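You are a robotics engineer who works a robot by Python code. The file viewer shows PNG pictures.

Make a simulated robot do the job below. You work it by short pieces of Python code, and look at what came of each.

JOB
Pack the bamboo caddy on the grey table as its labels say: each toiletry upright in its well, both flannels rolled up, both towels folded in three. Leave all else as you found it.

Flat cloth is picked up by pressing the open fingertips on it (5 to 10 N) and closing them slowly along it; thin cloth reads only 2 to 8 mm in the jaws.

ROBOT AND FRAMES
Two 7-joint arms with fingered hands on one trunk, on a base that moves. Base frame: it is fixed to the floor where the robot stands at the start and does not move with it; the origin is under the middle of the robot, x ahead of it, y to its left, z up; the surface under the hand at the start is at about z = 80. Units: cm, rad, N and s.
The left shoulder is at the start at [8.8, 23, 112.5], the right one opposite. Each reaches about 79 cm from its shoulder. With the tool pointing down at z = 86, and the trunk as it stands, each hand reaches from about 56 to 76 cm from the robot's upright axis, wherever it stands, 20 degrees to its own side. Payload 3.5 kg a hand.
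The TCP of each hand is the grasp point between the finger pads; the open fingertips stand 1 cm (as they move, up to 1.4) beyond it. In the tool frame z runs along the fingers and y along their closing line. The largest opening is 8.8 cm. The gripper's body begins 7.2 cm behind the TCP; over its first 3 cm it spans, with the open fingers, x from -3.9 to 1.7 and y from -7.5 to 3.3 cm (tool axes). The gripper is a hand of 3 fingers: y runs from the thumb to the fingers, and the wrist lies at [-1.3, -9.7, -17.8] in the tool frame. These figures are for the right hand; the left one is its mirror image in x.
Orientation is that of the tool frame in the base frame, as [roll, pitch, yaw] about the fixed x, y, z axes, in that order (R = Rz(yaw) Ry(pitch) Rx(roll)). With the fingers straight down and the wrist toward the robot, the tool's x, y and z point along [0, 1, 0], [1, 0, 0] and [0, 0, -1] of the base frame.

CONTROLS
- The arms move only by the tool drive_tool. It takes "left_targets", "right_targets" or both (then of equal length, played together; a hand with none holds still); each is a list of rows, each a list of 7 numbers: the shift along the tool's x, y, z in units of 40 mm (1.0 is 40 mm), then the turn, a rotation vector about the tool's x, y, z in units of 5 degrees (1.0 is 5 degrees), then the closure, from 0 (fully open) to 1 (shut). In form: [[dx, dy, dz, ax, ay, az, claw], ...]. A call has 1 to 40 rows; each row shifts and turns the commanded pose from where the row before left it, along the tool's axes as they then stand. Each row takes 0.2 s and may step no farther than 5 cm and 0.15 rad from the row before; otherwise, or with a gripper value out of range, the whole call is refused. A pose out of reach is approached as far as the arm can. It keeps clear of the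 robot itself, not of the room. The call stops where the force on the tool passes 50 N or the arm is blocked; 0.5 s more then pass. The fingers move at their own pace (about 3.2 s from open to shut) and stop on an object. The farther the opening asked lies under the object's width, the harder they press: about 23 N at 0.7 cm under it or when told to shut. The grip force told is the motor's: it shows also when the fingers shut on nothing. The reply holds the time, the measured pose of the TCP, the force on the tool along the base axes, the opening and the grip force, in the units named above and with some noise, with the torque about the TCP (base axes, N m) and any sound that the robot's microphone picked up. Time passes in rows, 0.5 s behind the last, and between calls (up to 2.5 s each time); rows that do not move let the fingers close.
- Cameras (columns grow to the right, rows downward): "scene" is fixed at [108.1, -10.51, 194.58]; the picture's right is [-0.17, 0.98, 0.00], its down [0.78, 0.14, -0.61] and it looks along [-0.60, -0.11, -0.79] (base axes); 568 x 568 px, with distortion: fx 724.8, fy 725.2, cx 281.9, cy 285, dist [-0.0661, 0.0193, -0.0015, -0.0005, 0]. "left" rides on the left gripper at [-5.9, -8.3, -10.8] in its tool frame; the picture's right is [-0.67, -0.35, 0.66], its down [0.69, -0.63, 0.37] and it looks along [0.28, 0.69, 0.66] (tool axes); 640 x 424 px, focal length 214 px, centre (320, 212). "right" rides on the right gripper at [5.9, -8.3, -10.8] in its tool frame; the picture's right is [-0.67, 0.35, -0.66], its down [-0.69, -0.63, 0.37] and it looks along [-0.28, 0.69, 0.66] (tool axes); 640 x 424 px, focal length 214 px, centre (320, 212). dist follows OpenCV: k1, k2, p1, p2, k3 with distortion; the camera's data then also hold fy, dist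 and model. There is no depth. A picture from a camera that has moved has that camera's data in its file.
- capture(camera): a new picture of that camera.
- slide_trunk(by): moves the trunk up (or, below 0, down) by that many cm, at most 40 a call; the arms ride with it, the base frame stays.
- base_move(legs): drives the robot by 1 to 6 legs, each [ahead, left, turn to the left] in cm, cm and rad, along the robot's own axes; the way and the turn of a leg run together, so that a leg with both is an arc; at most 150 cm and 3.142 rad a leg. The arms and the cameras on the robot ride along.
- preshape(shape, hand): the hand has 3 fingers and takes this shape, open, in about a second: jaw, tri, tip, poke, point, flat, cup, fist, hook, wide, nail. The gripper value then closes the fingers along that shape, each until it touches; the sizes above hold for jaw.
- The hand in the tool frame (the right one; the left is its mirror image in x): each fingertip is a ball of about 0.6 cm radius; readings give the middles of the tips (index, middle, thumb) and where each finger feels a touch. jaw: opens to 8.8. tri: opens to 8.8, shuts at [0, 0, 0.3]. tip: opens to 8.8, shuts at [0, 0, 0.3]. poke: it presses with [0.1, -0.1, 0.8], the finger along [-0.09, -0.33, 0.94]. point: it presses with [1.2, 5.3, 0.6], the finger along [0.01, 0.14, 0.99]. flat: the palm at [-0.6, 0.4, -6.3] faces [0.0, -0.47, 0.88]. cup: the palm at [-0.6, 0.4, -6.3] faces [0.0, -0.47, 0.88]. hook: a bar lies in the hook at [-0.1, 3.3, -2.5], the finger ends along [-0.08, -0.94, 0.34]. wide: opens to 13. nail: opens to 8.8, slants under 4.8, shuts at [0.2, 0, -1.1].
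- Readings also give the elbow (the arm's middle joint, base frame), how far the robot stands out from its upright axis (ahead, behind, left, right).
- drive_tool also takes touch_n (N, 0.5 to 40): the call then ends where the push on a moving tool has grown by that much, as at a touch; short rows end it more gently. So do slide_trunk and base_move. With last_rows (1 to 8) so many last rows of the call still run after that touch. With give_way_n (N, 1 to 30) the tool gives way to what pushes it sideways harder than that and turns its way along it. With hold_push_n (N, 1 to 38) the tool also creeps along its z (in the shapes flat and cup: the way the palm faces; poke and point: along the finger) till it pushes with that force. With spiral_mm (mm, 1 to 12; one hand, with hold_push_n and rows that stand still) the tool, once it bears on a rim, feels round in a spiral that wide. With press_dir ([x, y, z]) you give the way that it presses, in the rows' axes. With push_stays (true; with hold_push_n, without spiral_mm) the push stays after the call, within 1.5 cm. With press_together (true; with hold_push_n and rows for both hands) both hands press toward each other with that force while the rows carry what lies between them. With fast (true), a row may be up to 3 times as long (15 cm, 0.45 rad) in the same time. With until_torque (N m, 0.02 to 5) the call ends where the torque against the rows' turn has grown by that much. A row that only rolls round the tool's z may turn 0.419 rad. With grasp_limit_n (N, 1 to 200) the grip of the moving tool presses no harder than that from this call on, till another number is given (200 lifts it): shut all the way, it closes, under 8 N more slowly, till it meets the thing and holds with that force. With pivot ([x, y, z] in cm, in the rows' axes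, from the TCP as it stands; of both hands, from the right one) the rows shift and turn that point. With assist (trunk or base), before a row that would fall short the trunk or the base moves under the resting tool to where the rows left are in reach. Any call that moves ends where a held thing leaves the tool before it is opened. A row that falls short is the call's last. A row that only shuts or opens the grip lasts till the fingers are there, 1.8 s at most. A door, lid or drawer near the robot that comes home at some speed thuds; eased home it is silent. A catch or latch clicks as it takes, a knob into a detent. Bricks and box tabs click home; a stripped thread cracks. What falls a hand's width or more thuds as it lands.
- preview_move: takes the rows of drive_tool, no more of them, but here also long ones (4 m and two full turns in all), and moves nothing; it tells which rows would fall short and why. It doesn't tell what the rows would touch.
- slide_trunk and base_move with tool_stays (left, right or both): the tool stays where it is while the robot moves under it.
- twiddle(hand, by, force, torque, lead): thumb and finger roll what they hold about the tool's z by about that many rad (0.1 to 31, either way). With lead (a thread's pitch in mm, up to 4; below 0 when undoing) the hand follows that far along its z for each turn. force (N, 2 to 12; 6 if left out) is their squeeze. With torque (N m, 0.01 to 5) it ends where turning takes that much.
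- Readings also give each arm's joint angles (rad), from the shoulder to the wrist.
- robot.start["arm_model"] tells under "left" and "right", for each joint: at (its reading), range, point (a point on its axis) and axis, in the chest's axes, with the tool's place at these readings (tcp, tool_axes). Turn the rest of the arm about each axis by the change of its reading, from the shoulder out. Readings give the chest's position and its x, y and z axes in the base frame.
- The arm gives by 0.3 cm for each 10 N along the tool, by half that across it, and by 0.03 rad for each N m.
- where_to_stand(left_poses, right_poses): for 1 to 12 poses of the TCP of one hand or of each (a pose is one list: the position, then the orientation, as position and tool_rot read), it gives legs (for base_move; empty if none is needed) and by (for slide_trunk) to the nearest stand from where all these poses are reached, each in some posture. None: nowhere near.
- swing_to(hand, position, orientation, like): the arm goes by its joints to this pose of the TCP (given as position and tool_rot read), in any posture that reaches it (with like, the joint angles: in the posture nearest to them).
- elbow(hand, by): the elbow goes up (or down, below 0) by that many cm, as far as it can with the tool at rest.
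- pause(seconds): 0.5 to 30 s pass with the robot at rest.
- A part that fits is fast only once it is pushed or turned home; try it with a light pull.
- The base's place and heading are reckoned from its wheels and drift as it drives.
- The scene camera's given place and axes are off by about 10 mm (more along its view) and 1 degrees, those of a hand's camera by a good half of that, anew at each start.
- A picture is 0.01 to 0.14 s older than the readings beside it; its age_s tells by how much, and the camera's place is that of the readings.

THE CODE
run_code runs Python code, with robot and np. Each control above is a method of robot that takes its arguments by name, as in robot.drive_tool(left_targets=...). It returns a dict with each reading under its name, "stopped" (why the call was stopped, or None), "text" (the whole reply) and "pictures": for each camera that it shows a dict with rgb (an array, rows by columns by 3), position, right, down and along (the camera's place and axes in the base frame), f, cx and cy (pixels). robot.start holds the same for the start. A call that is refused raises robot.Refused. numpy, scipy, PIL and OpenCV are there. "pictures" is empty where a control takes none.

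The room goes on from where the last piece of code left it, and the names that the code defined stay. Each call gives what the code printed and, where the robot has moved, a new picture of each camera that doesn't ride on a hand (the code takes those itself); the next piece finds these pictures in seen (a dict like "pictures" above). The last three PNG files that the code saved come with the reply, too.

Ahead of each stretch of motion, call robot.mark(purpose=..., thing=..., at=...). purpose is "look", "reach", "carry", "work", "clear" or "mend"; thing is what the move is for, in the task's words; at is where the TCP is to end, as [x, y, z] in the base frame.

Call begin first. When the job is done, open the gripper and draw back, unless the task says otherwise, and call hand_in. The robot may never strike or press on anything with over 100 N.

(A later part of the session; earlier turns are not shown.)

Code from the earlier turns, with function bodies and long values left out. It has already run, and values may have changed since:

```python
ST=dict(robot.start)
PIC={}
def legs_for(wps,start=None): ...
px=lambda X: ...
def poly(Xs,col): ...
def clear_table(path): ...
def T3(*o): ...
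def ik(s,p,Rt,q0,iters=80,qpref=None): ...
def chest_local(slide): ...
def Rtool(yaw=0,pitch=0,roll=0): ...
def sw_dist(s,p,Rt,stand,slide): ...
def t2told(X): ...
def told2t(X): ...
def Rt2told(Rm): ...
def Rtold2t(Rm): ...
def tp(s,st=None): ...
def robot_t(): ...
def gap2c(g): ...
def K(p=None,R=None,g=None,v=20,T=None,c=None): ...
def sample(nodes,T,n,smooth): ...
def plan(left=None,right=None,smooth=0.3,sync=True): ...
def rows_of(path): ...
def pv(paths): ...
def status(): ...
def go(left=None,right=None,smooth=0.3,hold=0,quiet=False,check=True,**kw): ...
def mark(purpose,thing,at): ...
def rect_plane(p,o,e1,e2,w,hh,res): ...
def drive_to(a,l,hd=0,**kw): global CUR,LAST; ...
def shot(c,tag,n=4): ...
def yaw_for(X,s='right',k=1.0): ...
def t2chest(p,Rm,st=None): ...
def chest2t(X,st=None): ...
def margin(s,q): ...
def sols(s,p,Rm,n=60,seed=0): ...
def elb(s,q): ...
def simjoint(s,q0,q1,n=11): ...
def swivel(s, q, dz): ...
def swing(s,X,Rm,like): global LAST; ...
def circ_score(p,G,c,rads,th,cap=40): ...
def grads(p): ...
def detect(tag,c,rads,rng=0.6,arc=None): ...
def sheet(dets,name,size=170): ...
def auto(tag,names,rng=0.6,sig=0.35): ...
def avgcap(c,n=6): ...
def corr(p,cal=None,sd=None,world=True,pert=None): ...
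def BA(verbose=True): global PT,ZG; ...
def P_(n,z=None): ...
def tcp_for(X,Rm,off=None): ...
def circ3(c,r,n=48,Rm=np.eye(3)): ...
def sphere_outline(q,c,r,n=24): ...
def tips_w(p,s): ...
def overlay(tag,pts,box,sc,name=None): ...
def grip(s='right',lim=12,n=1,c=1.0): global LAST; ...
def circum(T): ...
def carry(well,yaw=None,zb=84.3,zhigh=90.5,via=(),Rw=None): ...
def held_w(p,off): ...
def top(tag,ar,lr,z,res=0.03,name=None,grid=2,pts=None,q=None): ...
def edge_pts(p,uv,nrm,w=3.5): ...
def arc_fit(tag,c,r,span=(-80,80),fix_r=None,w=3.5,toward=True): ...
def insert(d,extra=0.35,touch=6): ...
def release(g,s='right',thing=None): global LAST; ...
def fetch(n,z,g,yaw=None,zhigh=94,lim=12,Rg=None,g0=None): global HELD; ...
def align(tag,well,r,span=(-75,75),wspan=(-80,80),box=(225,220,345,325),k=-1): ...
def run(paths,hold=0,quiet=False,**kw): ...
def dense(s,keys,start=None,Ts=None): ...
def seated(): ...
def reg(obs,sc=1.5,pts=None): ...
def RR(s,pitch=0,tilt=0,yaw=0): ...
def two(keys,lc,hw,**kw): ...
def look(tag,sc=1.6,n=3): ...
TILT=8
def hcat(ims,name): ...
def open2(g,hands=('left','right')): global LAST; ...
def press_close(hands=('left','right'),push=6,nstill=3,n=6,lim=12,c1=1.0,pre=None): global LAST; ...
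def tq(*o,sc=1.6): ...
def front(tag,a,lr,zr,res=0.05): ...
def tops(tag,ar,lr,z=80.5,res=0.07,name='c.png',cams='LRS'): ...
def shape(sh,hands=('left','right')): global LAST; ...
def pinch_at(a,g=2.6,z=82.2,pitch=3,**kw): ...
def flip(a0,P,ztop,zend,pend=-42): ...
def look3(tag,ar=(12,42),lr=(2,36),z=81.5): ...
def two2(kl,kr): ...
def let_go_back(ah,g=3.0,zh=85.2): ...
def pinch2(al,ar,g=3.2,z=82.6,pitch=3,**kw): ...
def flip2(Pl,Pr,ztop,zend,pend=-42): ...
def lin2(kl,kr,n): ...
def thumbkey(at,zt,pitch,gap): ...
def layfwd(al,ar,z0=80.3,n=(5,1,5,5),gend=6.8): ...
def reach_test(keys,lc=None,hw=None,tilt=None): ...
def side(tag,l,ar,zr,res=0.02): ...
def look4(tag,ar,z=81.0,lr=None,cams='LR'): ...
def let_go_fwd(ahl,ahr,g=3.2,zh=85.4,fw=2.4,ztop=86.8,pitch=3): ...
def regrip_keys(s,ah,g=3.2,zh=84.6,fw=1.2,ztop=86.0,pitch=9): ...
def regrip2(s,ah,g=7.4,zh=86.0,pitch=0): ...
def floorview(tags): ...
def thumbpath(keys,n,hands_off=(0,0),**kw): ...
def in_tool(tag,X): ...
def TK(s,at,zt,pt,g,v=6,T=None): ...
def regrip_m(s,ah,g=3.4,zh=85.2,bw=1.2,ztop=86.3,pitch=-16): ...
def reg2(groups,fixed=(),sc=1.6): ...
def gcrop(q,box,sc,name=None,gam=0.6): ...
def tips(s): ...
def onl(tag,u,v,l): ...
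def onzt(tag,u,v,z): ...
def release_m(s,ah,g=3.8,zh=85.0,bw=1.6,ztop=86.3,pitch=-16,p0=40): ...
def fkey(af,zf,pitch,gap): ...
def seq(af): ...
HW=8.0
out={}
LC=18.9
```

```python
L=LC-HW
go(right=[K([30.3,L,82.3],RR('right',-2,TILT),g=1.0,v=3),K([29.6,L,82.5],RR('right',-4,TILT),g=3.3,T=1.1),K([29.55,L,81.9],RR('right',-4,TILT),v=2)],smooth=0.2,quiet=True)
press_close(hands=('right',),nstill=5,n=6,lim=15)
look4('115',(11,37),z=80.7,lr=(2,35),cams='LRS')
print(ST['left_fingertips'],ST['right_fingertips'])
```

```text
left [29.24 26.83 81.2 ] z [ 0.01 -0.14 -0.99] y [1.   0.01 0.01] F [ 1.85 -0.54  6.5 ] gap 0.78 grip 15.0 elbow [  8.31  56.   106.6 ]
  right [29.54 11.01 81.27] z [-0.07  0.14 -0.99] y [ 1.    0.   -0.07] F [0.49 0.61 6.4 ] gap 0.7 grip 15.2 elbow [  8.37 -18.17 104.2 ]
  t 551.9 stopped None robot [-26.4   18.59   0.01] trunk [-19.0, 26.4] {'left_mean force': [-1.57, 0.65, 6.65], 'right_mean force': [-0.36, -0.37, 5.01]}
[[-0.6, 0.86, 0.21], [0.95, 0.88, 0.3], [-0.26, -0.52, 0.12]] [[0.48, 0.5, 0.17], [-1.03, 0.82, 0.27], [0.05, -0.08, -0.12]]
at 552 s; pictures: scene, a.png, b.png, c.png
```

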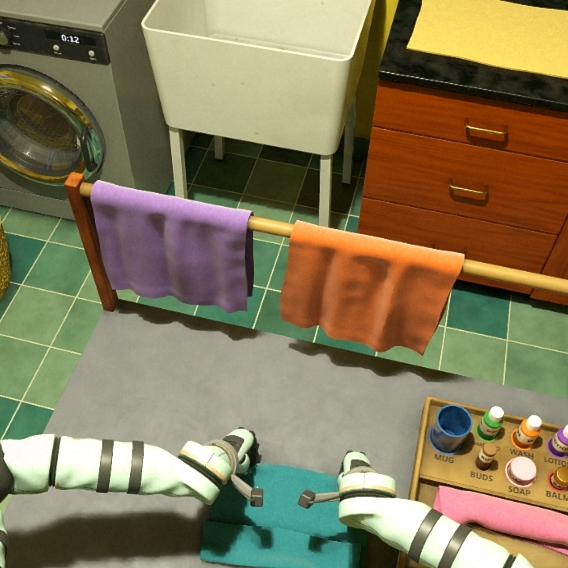

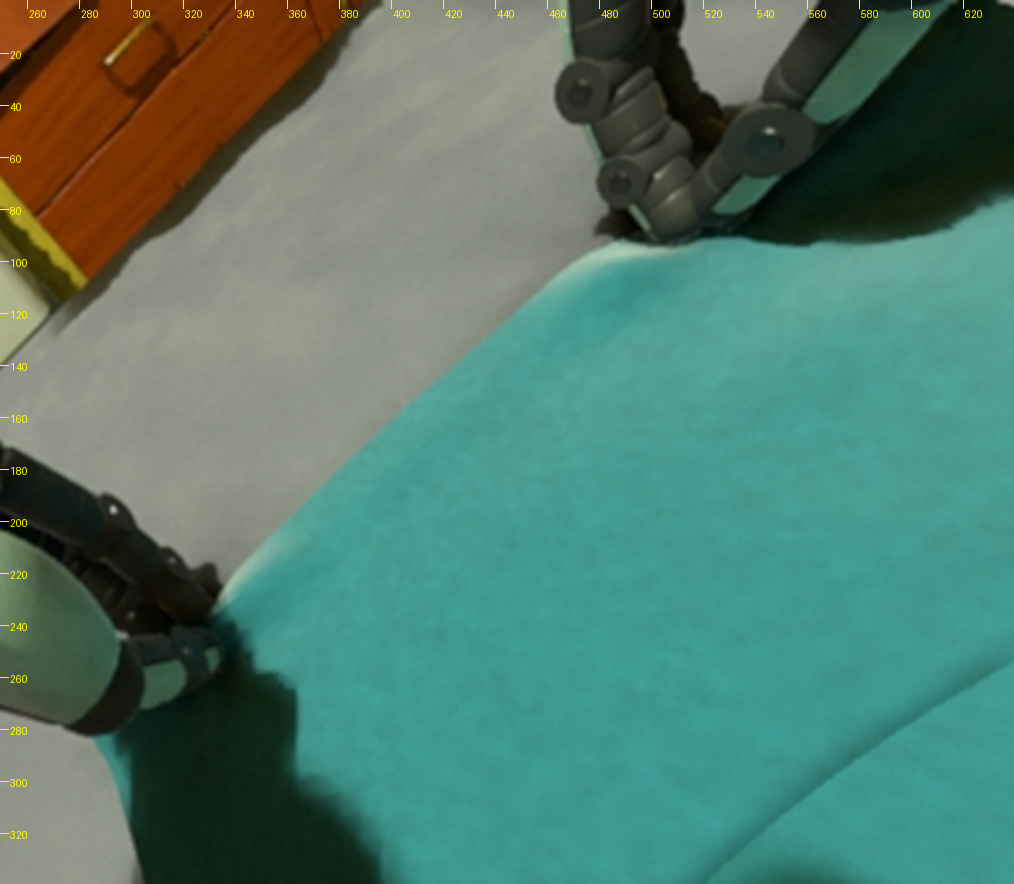

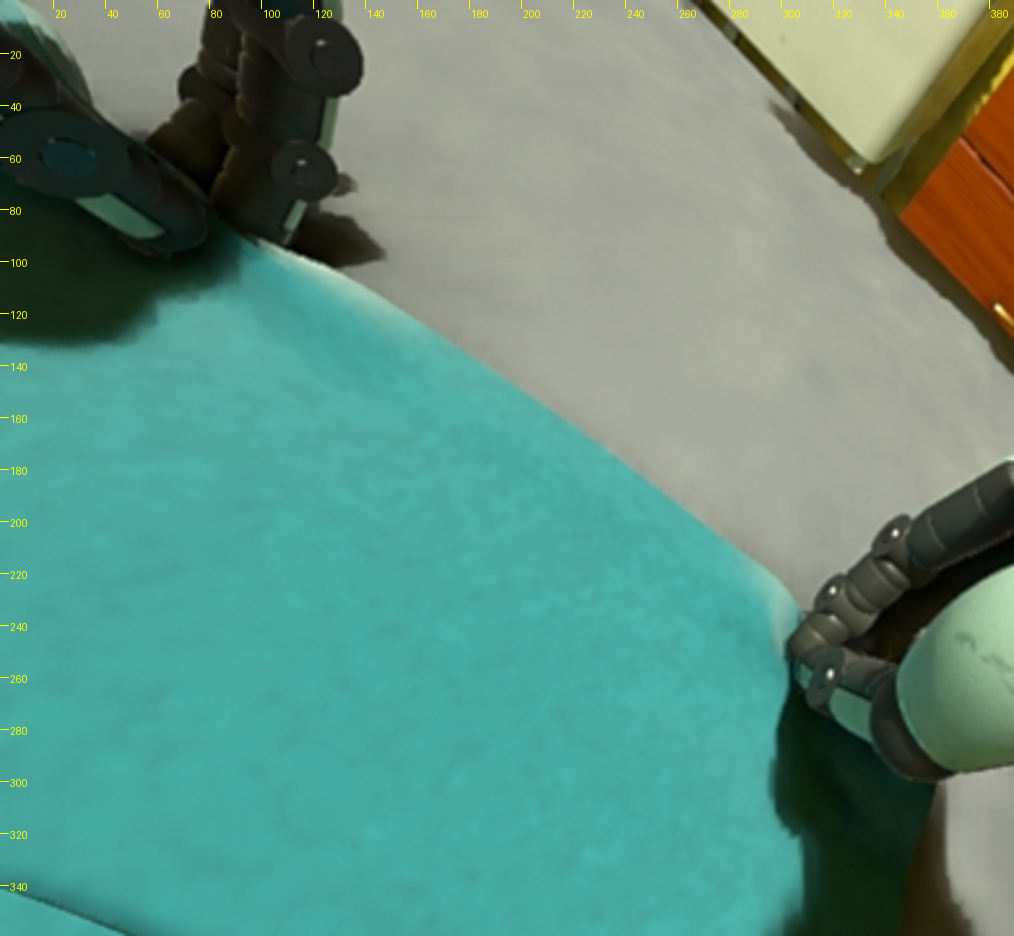

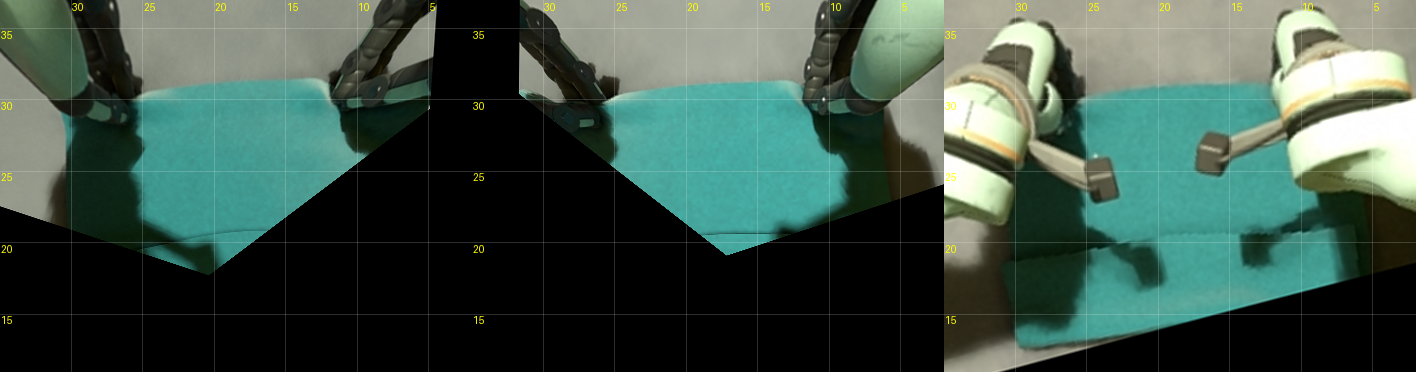

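```python
L=LC-HW-0.6
go(right=[K([29.55,LC-HW,82.4],RR('right',-3,5),g=1.0,v=3),K([29.9,L,82.6],RR('right',-1,0),g=3.4,T=1.1)],smooth=0.2,hold=1,quiet=True)
look4('116',(22,37),z=80.7,lr=(2,20),cams='LR');print(tips('right'))
```

```text
[[32.21 10.81 82.  ]
 [32.13  9.37 82.04]
 [27.49 10.29 82.23]]
at 554 s; pictures: scene, a.png, b.png, c.png
```

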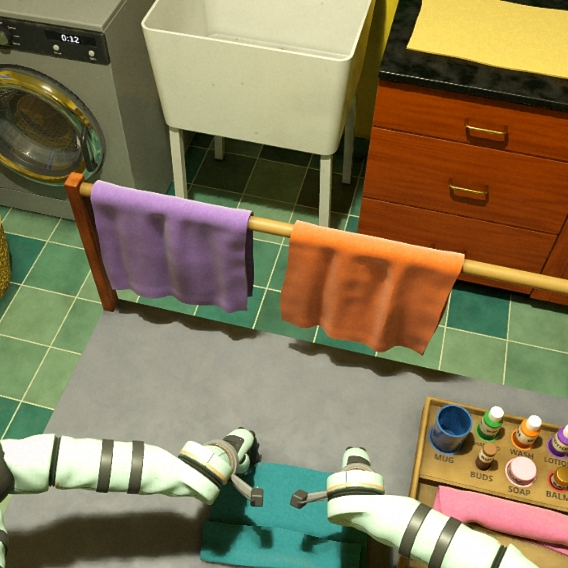

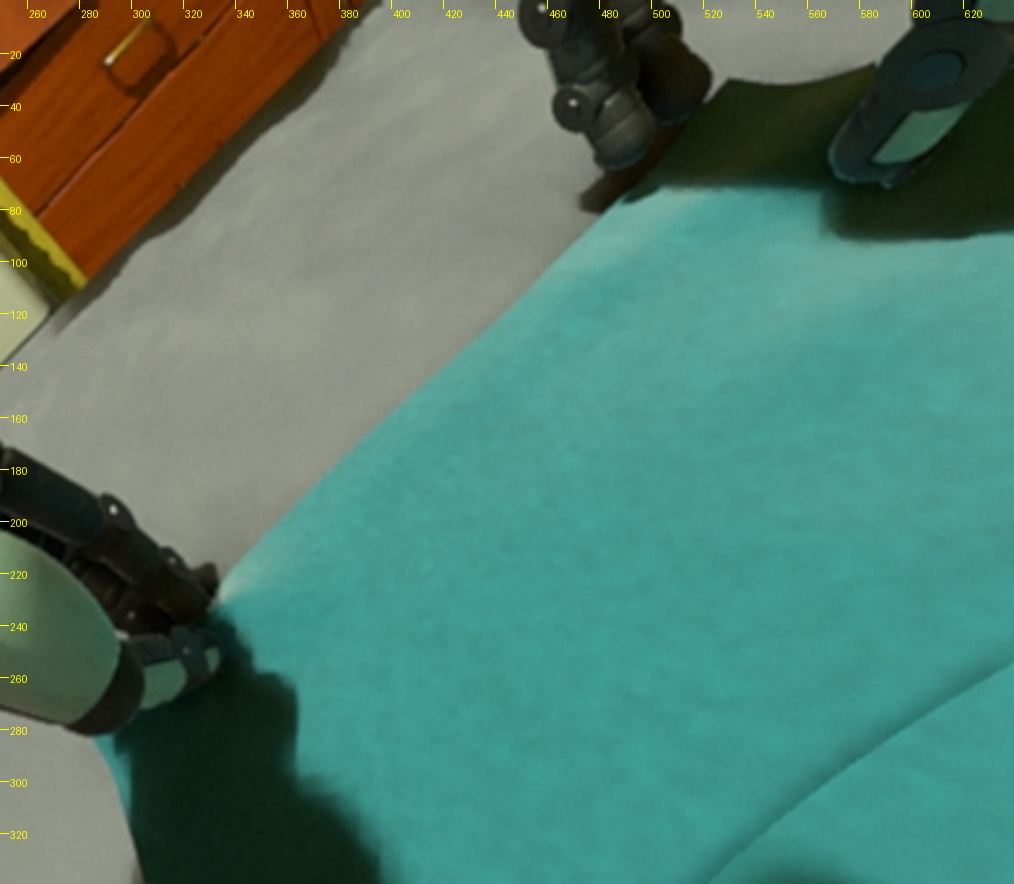

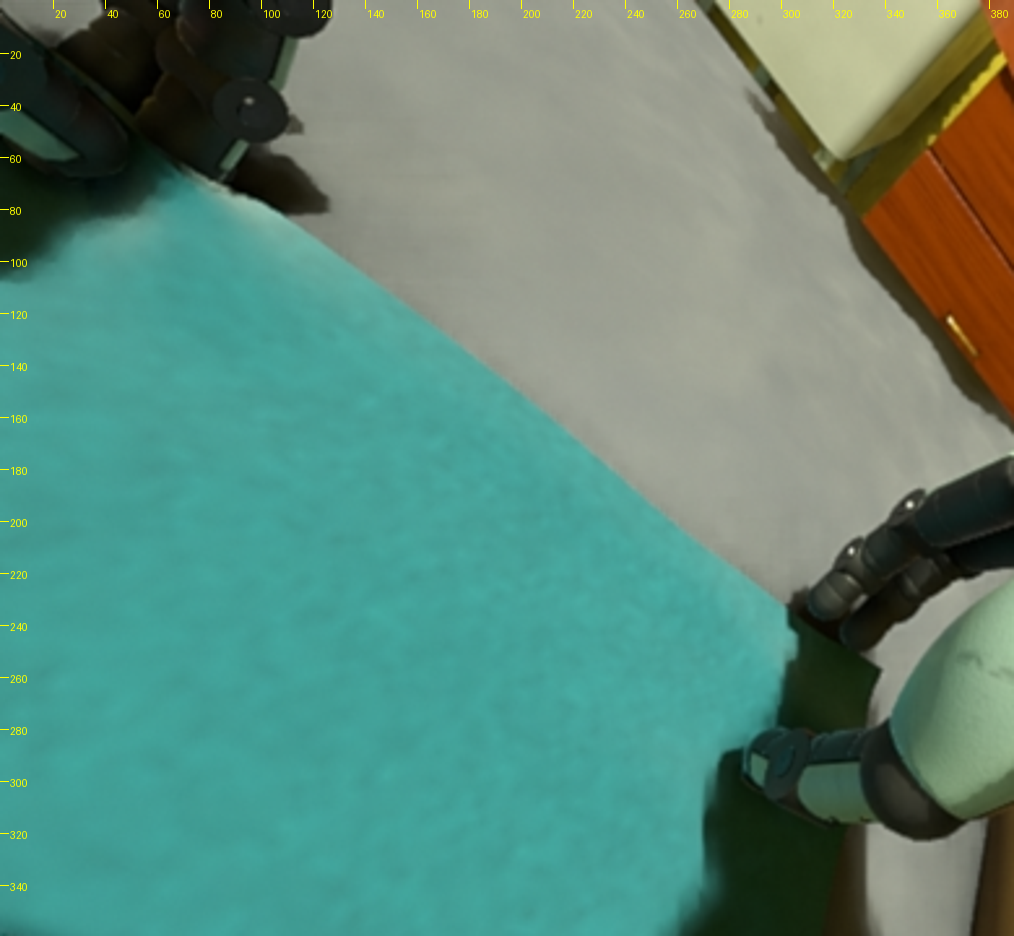

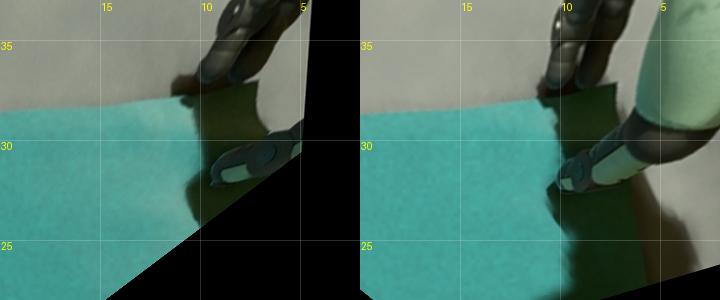

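```python
go(right=[K([30.95,L,82.5],RR('right',0,0),g=3.4,v=3),K([30.95,L,81.8],RR('right',0,0),v=2)],smooth=0.2,quiet=True)
press_close(hands=('right',),nstill=5,n=8,lim=15)
look4('117',(22,37),z=80.7,lr=(2,20),cams='LR');print(ST['right_fingertips'])
```

```text
left [29.24 26.83 81.2 ] z [ 0.01 -0.14 -0.99] y [1.   0.01 0.01] F [ 1.83 -0.45  6.5 ] gap 0.78 grip 14.4 elbow [  8.31  56.   106.6 ]
  right [30.93 10.24 81.08] z [ 0. -0. -1.] y [ 1. -0.  0.] F [0.9  1.61 7.5 ] gap 0.9 grip 14.9 elbow [  9.09 -16.7  104.3 ]
  t 560.4 stopped None robot [-26.4   18.59   0.01] trunk [-19.0, 26.4] {'left_mean force': [-1.58, 0.67, 6.62], 'right_mean force': [-0.52, -0.93, 4.47]}
[[0.55, 1.02, 0.31], [-0.9, 0.98, 0.31], [0.15, -0.49, 0.11]]
at 561 s; pictures: scene, a.png, b.png, c.png
```

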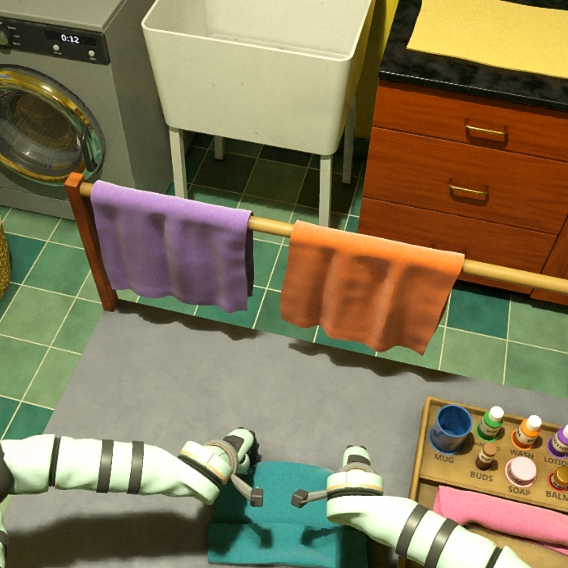

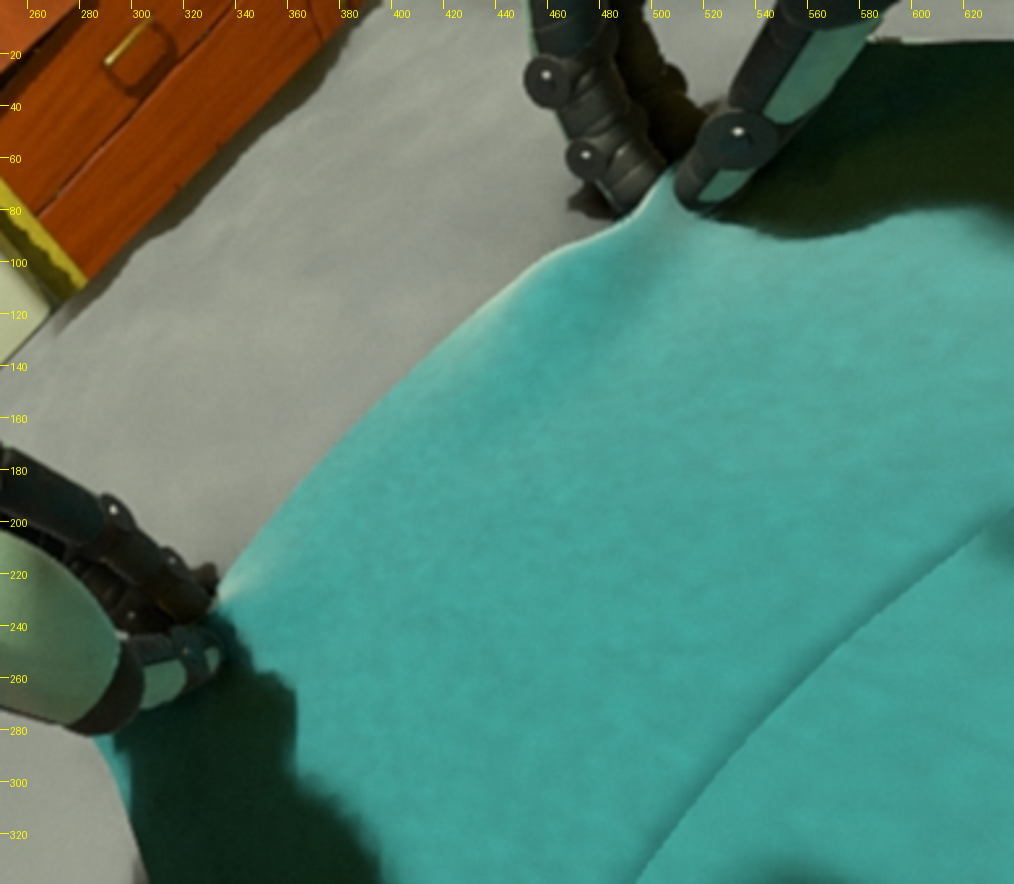

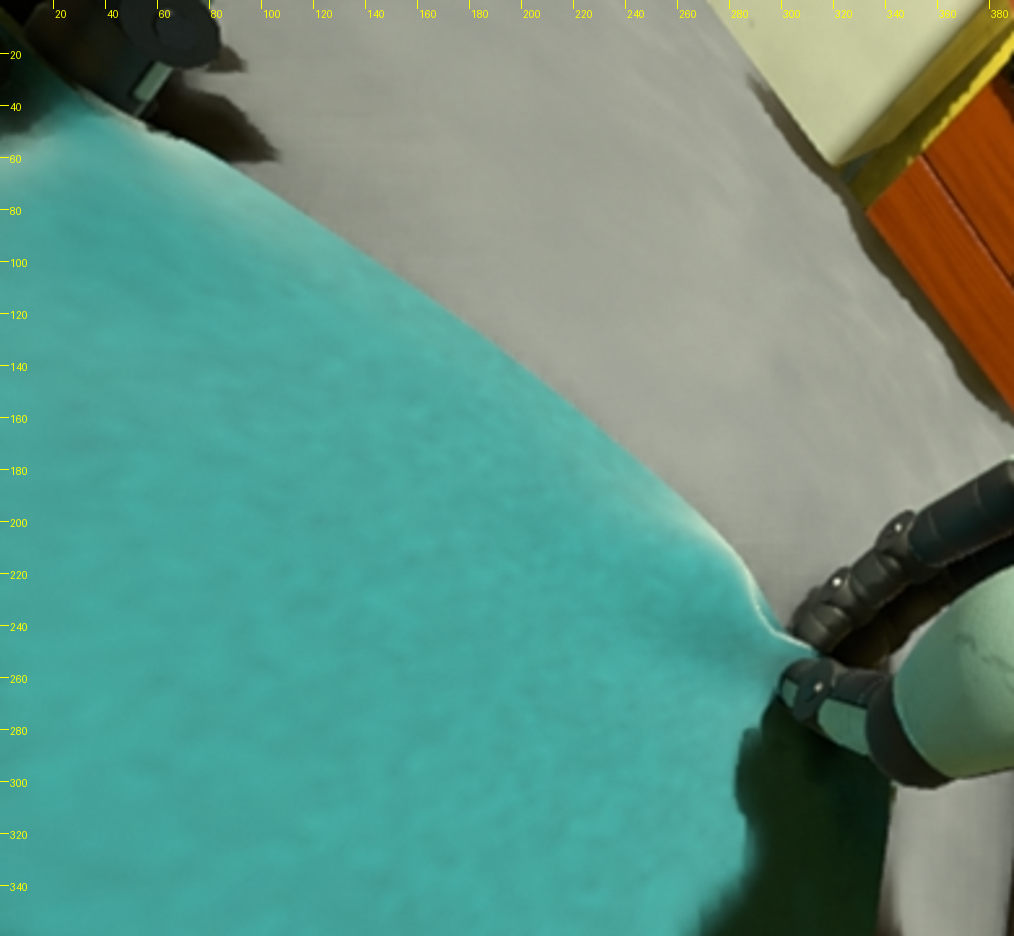

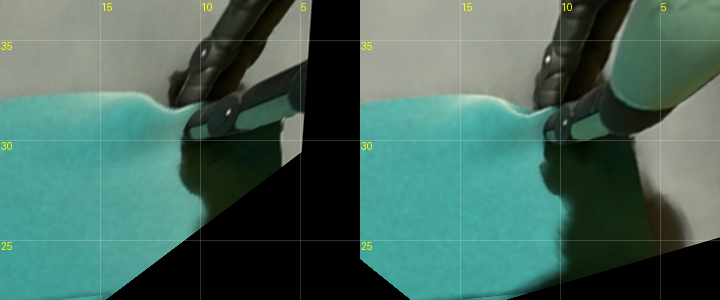

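```python
LC=18.55;HW=8.3;TILT=5
mark('mend','teal flannel',[35,LC,106])
go(**two2([(27.5,85,0,0,6),(26.5,94,0,0,12),(33,103,0,0,14),(36,106.3,0,0,10)],[(28.5,85,0,0,6),(26.7,94,0,0,12),(33,103,0,0,14),(36,106.3,0,0,10)]),smooth=0.3,hold=2)
look('118',n=4)
hcat([front('L118',36,(2,36),(78,110),0.06),front('R118',36,(2,36),(78,110),0.06)],'c.png')
```

```text
left [ 36.12  26.79 106.09] z [-0.   -0.09 -1.  ] y [ 1. -0. -0.] F [-0.31  0.04  0.8 ] gap 0.67 grip 14.7 elbow [  9.49  52.67 119.4 ]
  right [ 35.97  10.39 106.11] z [ 0.01  0.08 -1.  ] y [1.   0.   0.01] F [-1.14  0.59  0.5 ] gap 0.73 grip 15.3 elbow [ 10.19 -15.56 116.9 ]
  t 564.6 stopped None robot [-26.4   18.59   0.01] trunk [-19.0, 26.4] {'left_mean force': [0.27, -0.22, 1.06], 'right_mean force': [0.91, -0.89, 0.25]}
at 566 s; pictures: scene, a.png, b.png, c.png
```

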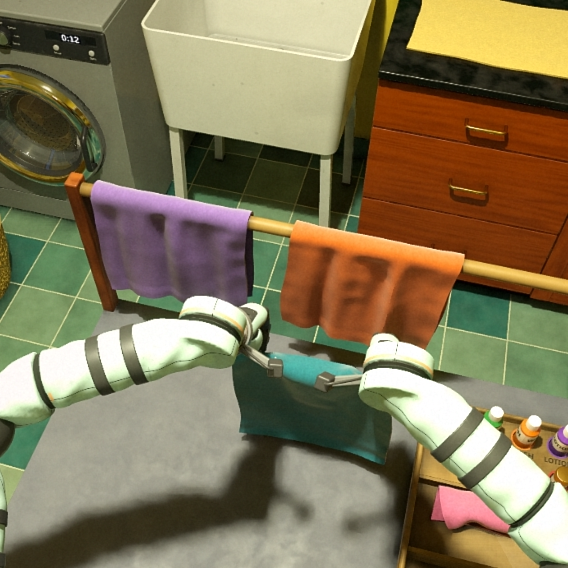

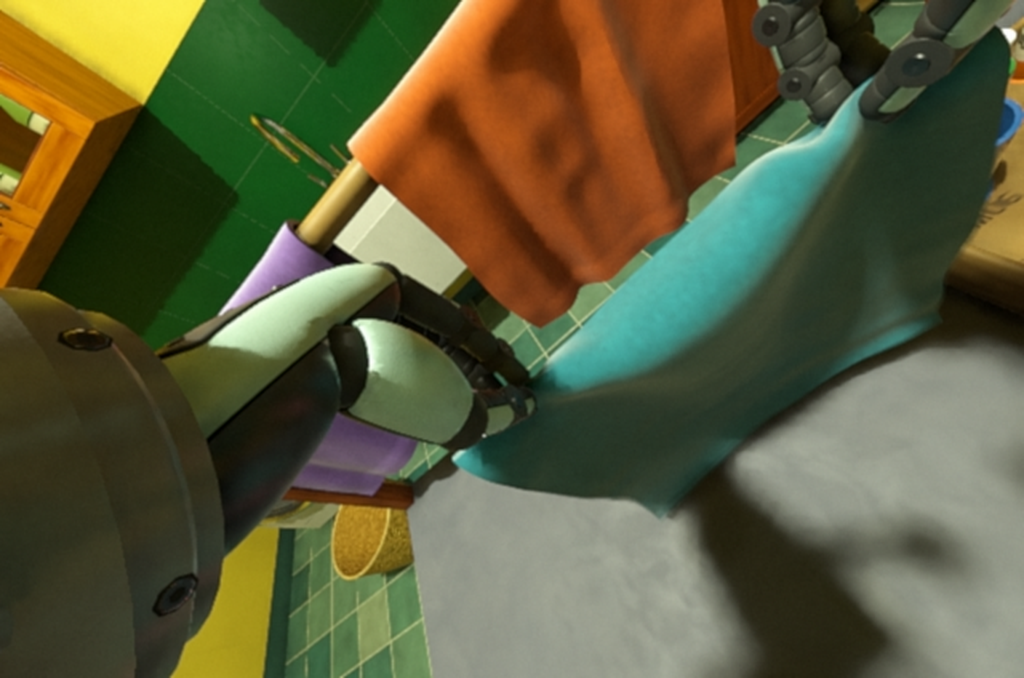

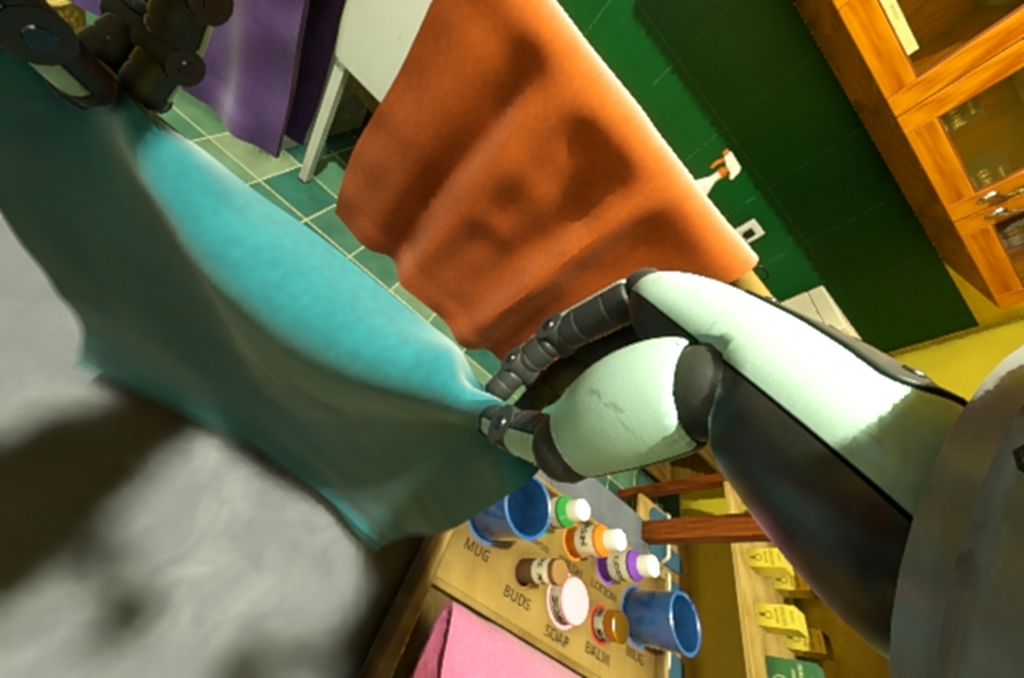

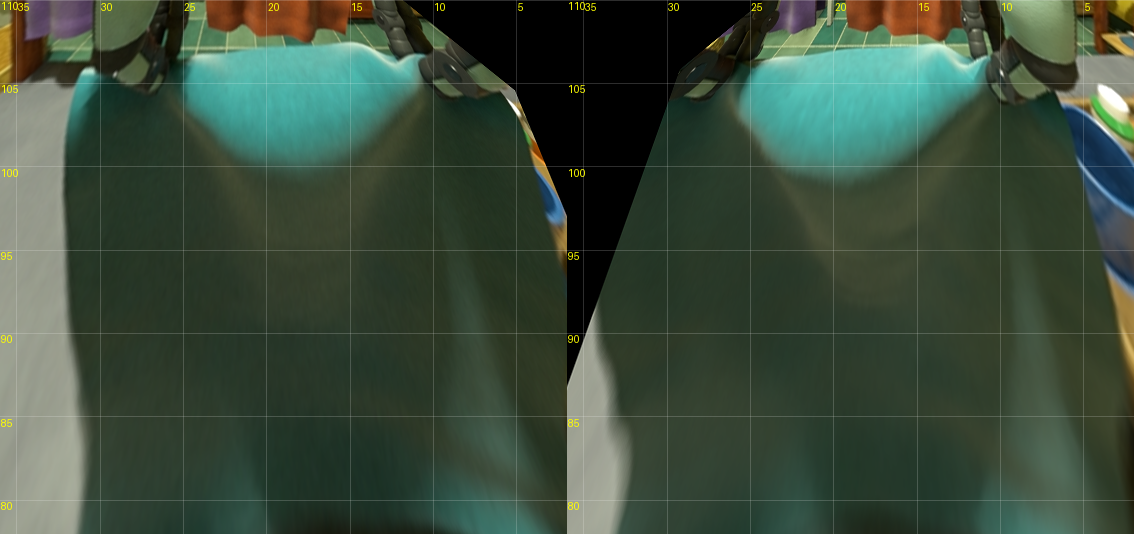

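```python
print(tq(('L118',670,518),('R118',83,367),('S118',240,434)))
print(tq(('L118',942,318),('R118',375,549),('S118',386,462)))
print(tq(('L118',452,458),('S118',234,368)))
gcrop(PIC['S118'],(210,320,420,490),5,'c.png',0.7)
```

```text
(array([33.33, 29.04, 83.1 ]), [0.47, 0.32, 0.28])
(array([33.59,  5.3 , 85.01]), [0.18, 0.45, 0.28])
(array([ 32.14,  28.25, 109.17]), [1.21, 1.21])
at 566 s; pictures: c.png
```

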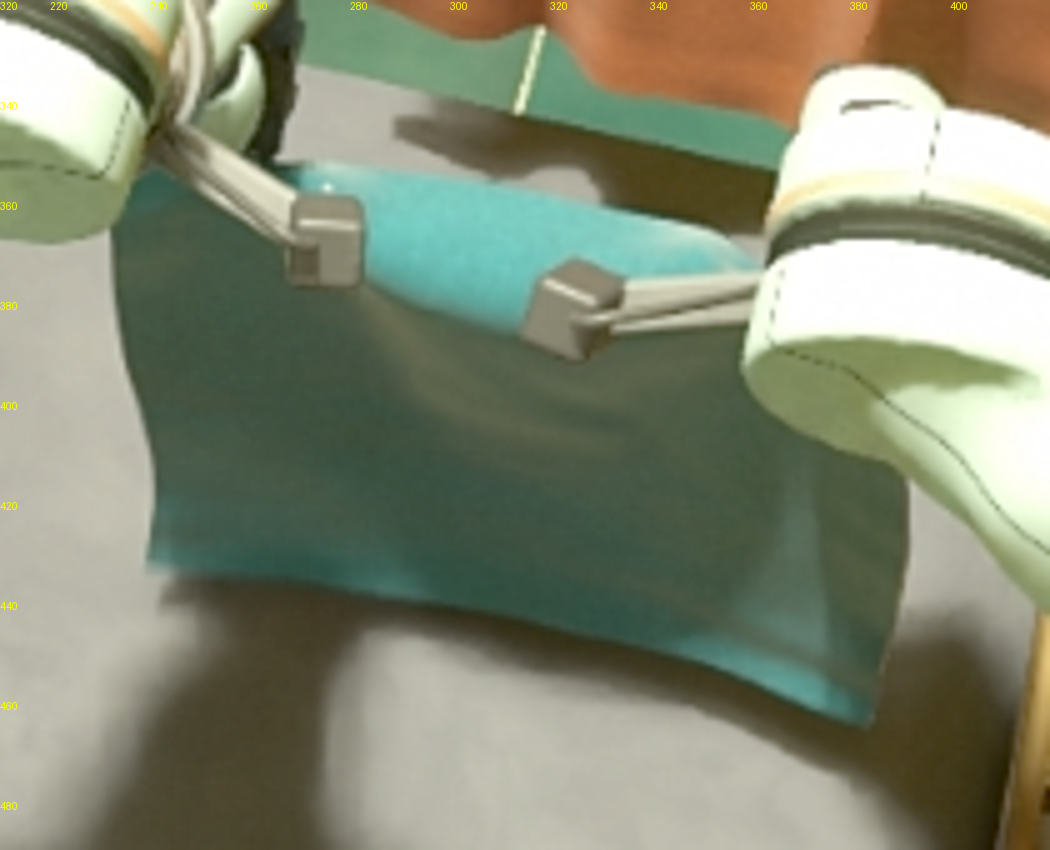

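```python
mark('mend','teal flannel',[16,LC,85])
ks=[(38.8,104.3,0,0,8),(34.2,102.6,0,0,8),(30.9,99.8,0,0,10),(19.2,88.2,0,0,12),(15.9,85.0,0,0,7)]
go(**two2(ks,ks),smooth=0.3,hold=1)
look4('119',(11,41),z=80.7,lr=(2,35),cams='LRS')
```

```text
left [15.8  26.8  84.99] z [-0.   -0.09 -1.  ] y [ 1.  0. -0.] F [ 0.87 -1.25  1.4 ] gap 0.67 grip 15.2 elbow [  8.01  57.47 109.6 ]
  right [15.82 10.24 85.01] z [-0.    0.09 -1.  ] y [ 1.  0. -0.] F [0.63 0.43 1.2 ] gap 0.73 grip 14.7 elbow [  7.32 -21.04 106.5 ]
  t 570.6 stopped None robot [-26.4   18.59   0.01] trunk [-19.0, 26.4] {}
at 571 s; pictures: scene, a.png, b.png, c.png
```

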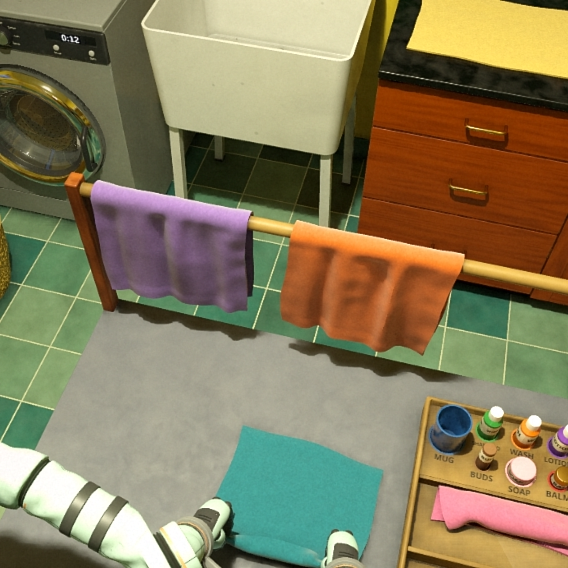

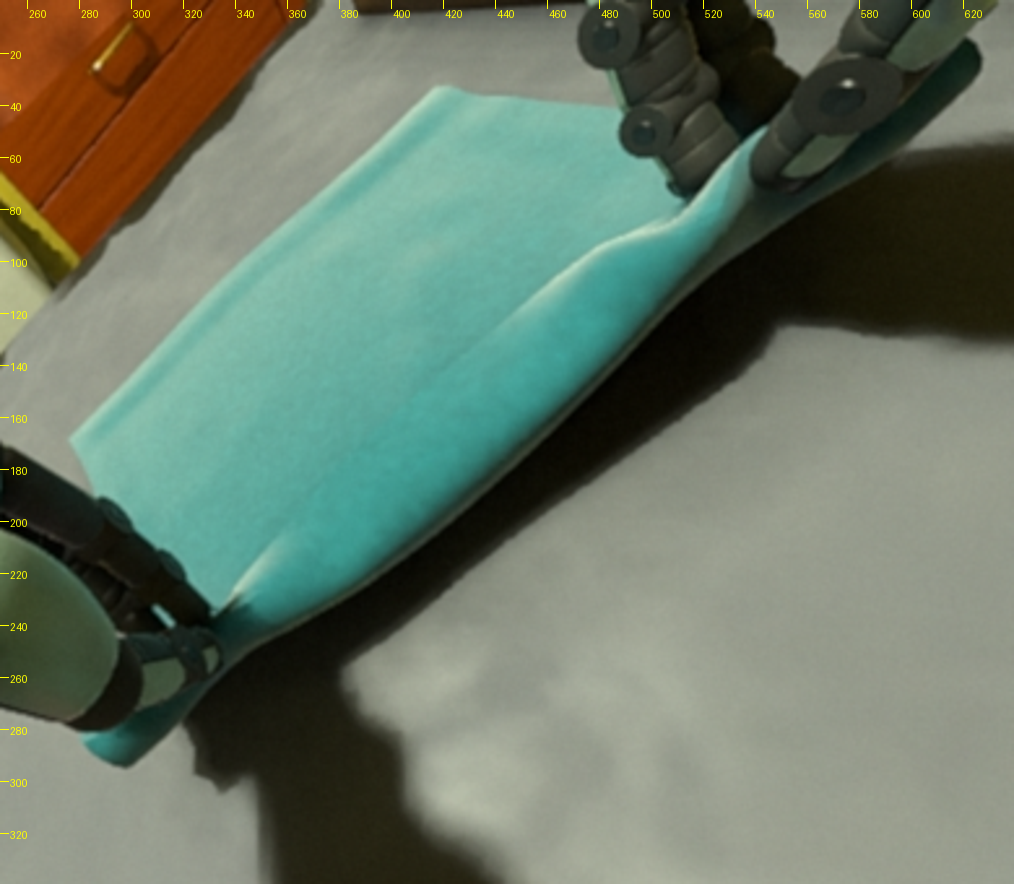

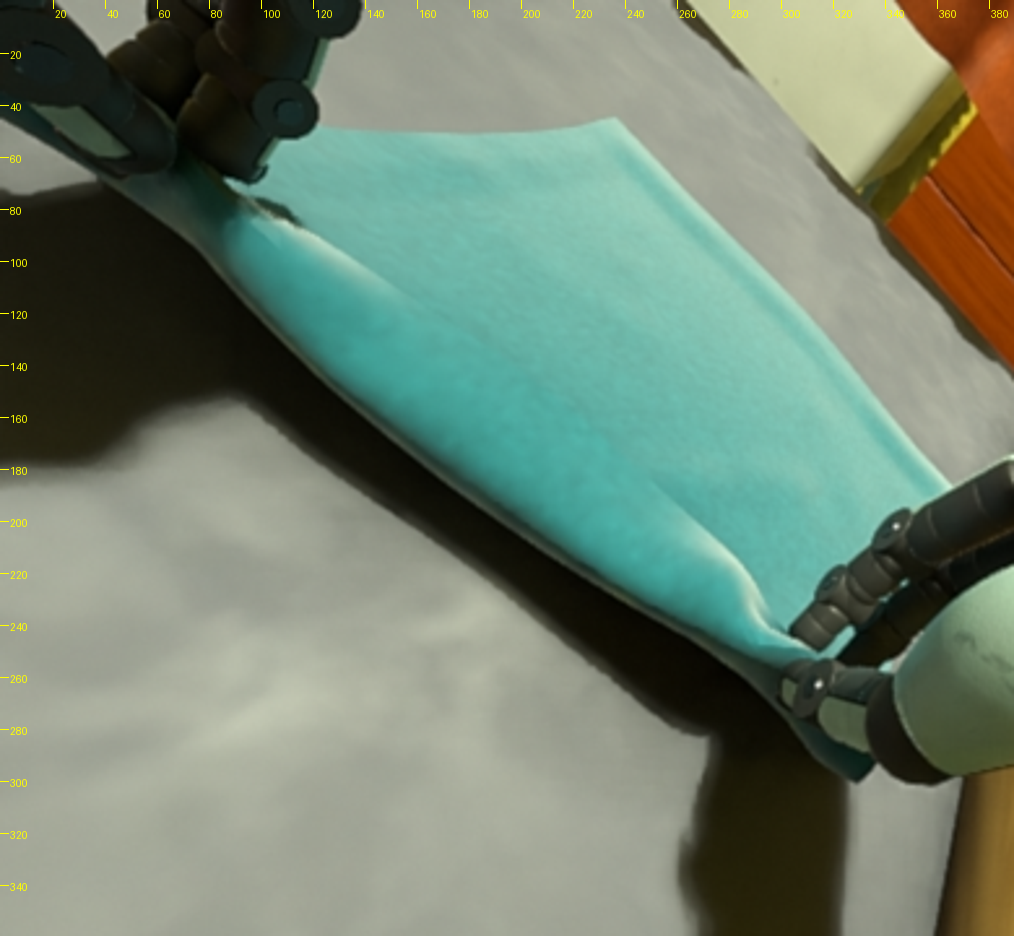

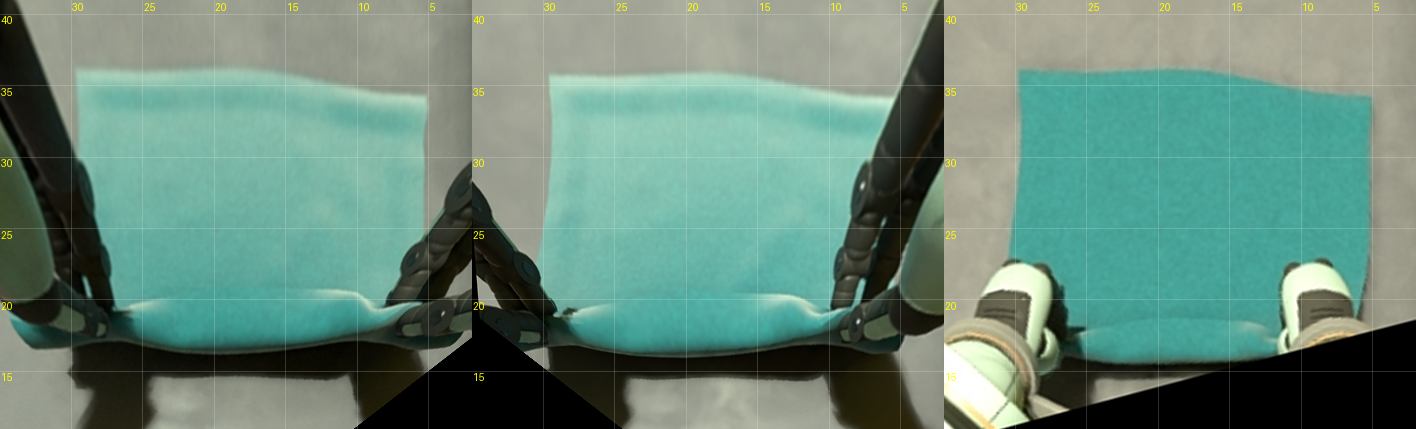

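```python
TILT=8
mark('work','teal flannel',[19,LC,82.2])
go(**two2([(15.9,84.4,-12,0,4),(17.8,83.7,-32,0,4),(19.8,82.3,-42,0,4)],[(15.3,84.1,-12,0,4),(16.6,83.5,-32,0,4),(18.3,82.3,-42,0,4)]),smooth=0.25,hold=1)
look4('120',(11,41),z=81.3,lr=(2,35),cams='LRS')
```

```text
left [19.87 26.93 82.32] z [-0.66 -0.13 -0.74] y [ 0.74 -0.   -0.67] F [ 1.51 -0.92 -0.5 ] gap 0.5 grip 14.7 elbow [  9.43  54.49 109.  ]
  right [18.27 10.25 82.36] z [-0.66  0.14 -0.73] y [ 0.74 -0.   -0.67] F [-3.38  1.05  3.5 ] gap 0.67 grip 14.1 elbow [  8.84 -18.49 106.7 ]
  t 572.8 stopped None robot [-26.4   18.59   0.01] trunk [-19.0, 26.4] {}
at 573 s; pictures: scene, a.png, b.png, c.png
```

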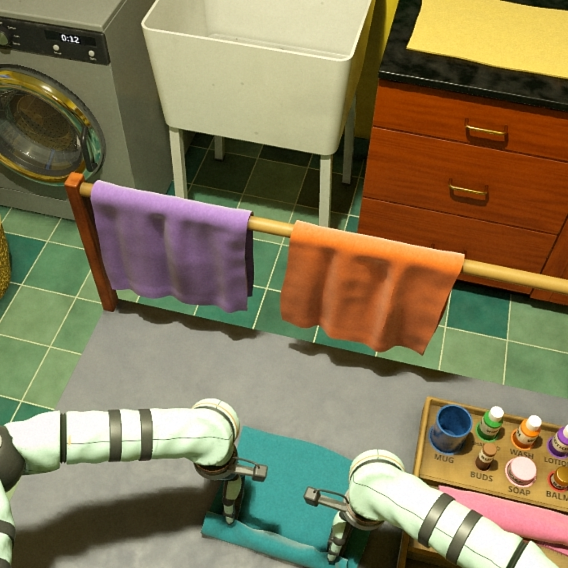

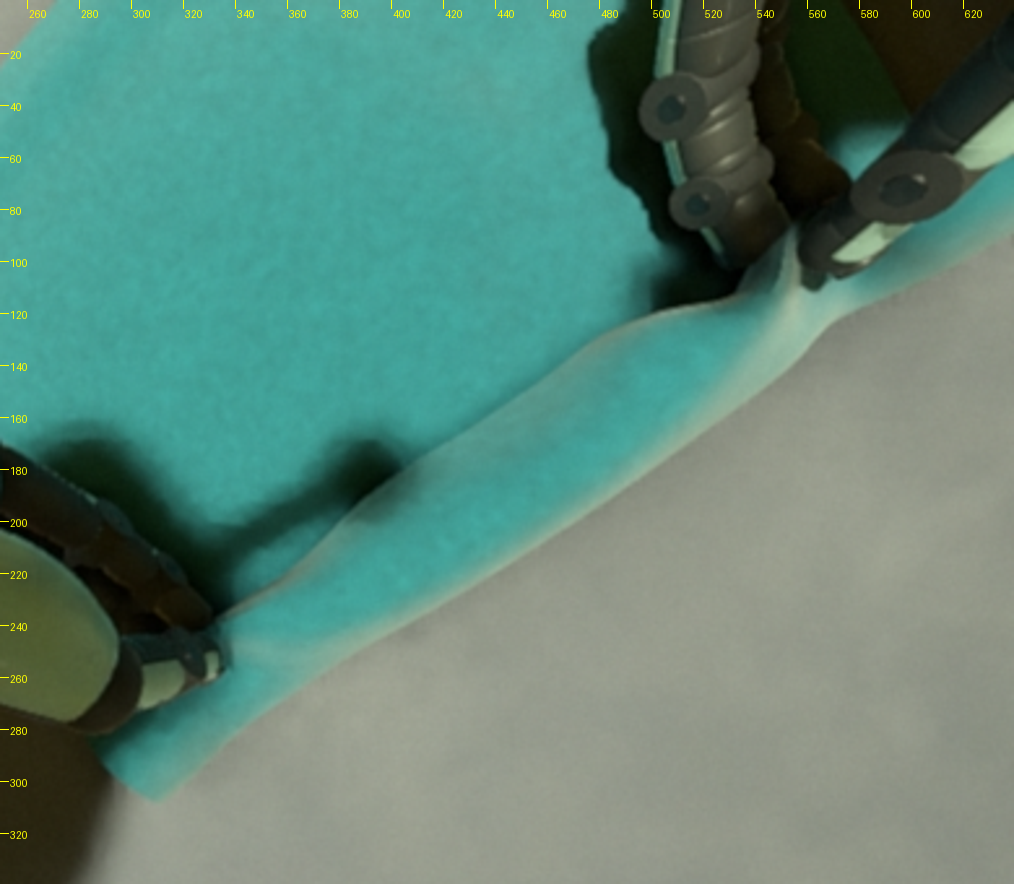

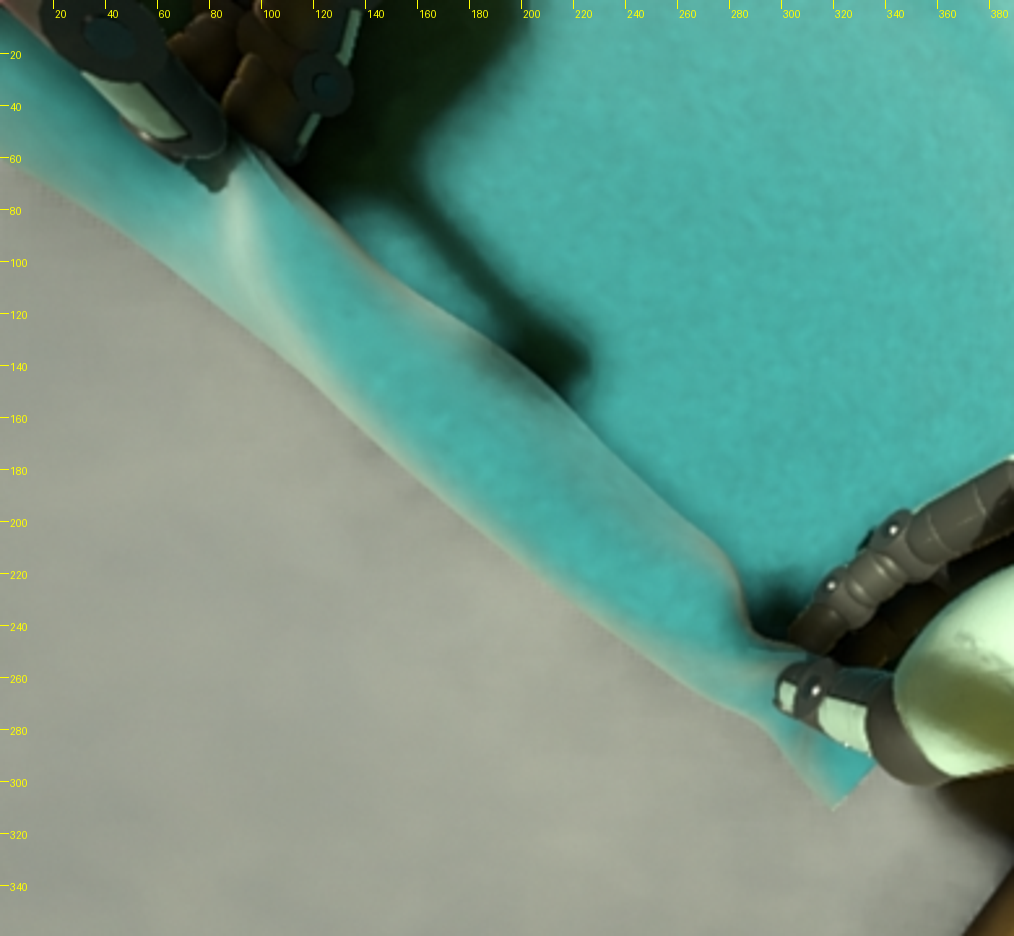

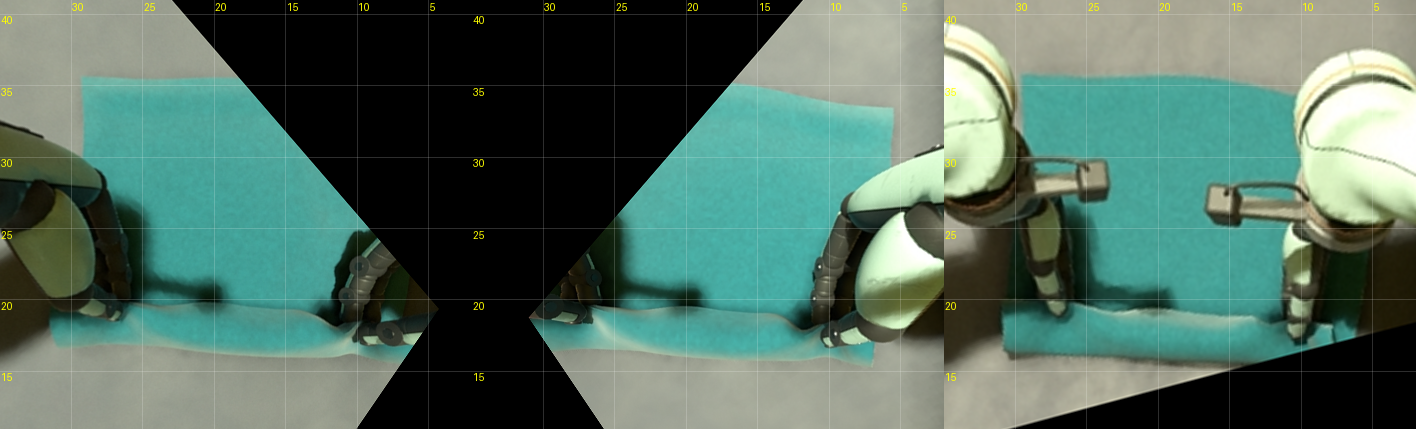

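```python
mark('work','teal flannel',[19,LC,82])
go(**two2([(20.3,83.8,-22,0,3),(21.3,83.7,0,0,3),(19.9,81.95,4,0,2.5)],[(18.7,84.1,-22,0,3),(19.8,84.1,0,0,3),(18.0,81.95,4,0,2.5)]),smooth=0.2,hold=1)
look4('121',(11,41),z=81.3,lr=(2,35),cams='LRS')
```

```text
left [19.86 26.8  81.96] z [ 0.07 -0.14 -0.99] y [1.   0.01 0.07] F [ 0.9  -0.43  1.7 ] gap 0.5 grip 15.1 elbow [  7.16  58.11 106.7 ]
  right [18.02 10.25 81.91] z [ 0.06  0.14 -0.99] y [1.   0.   0.06] F [-0.24  1.18  2.4 ] gap 0.67 grip 15.2 elbow [  5.77 -21.97 103.3 ]
  t 575.8 stopped None robot [-26.4   18.59   0.01] trunk [-19.0, 26.4] {}
at 576 s; pictures: scene, a.png, b.png, c.png
```

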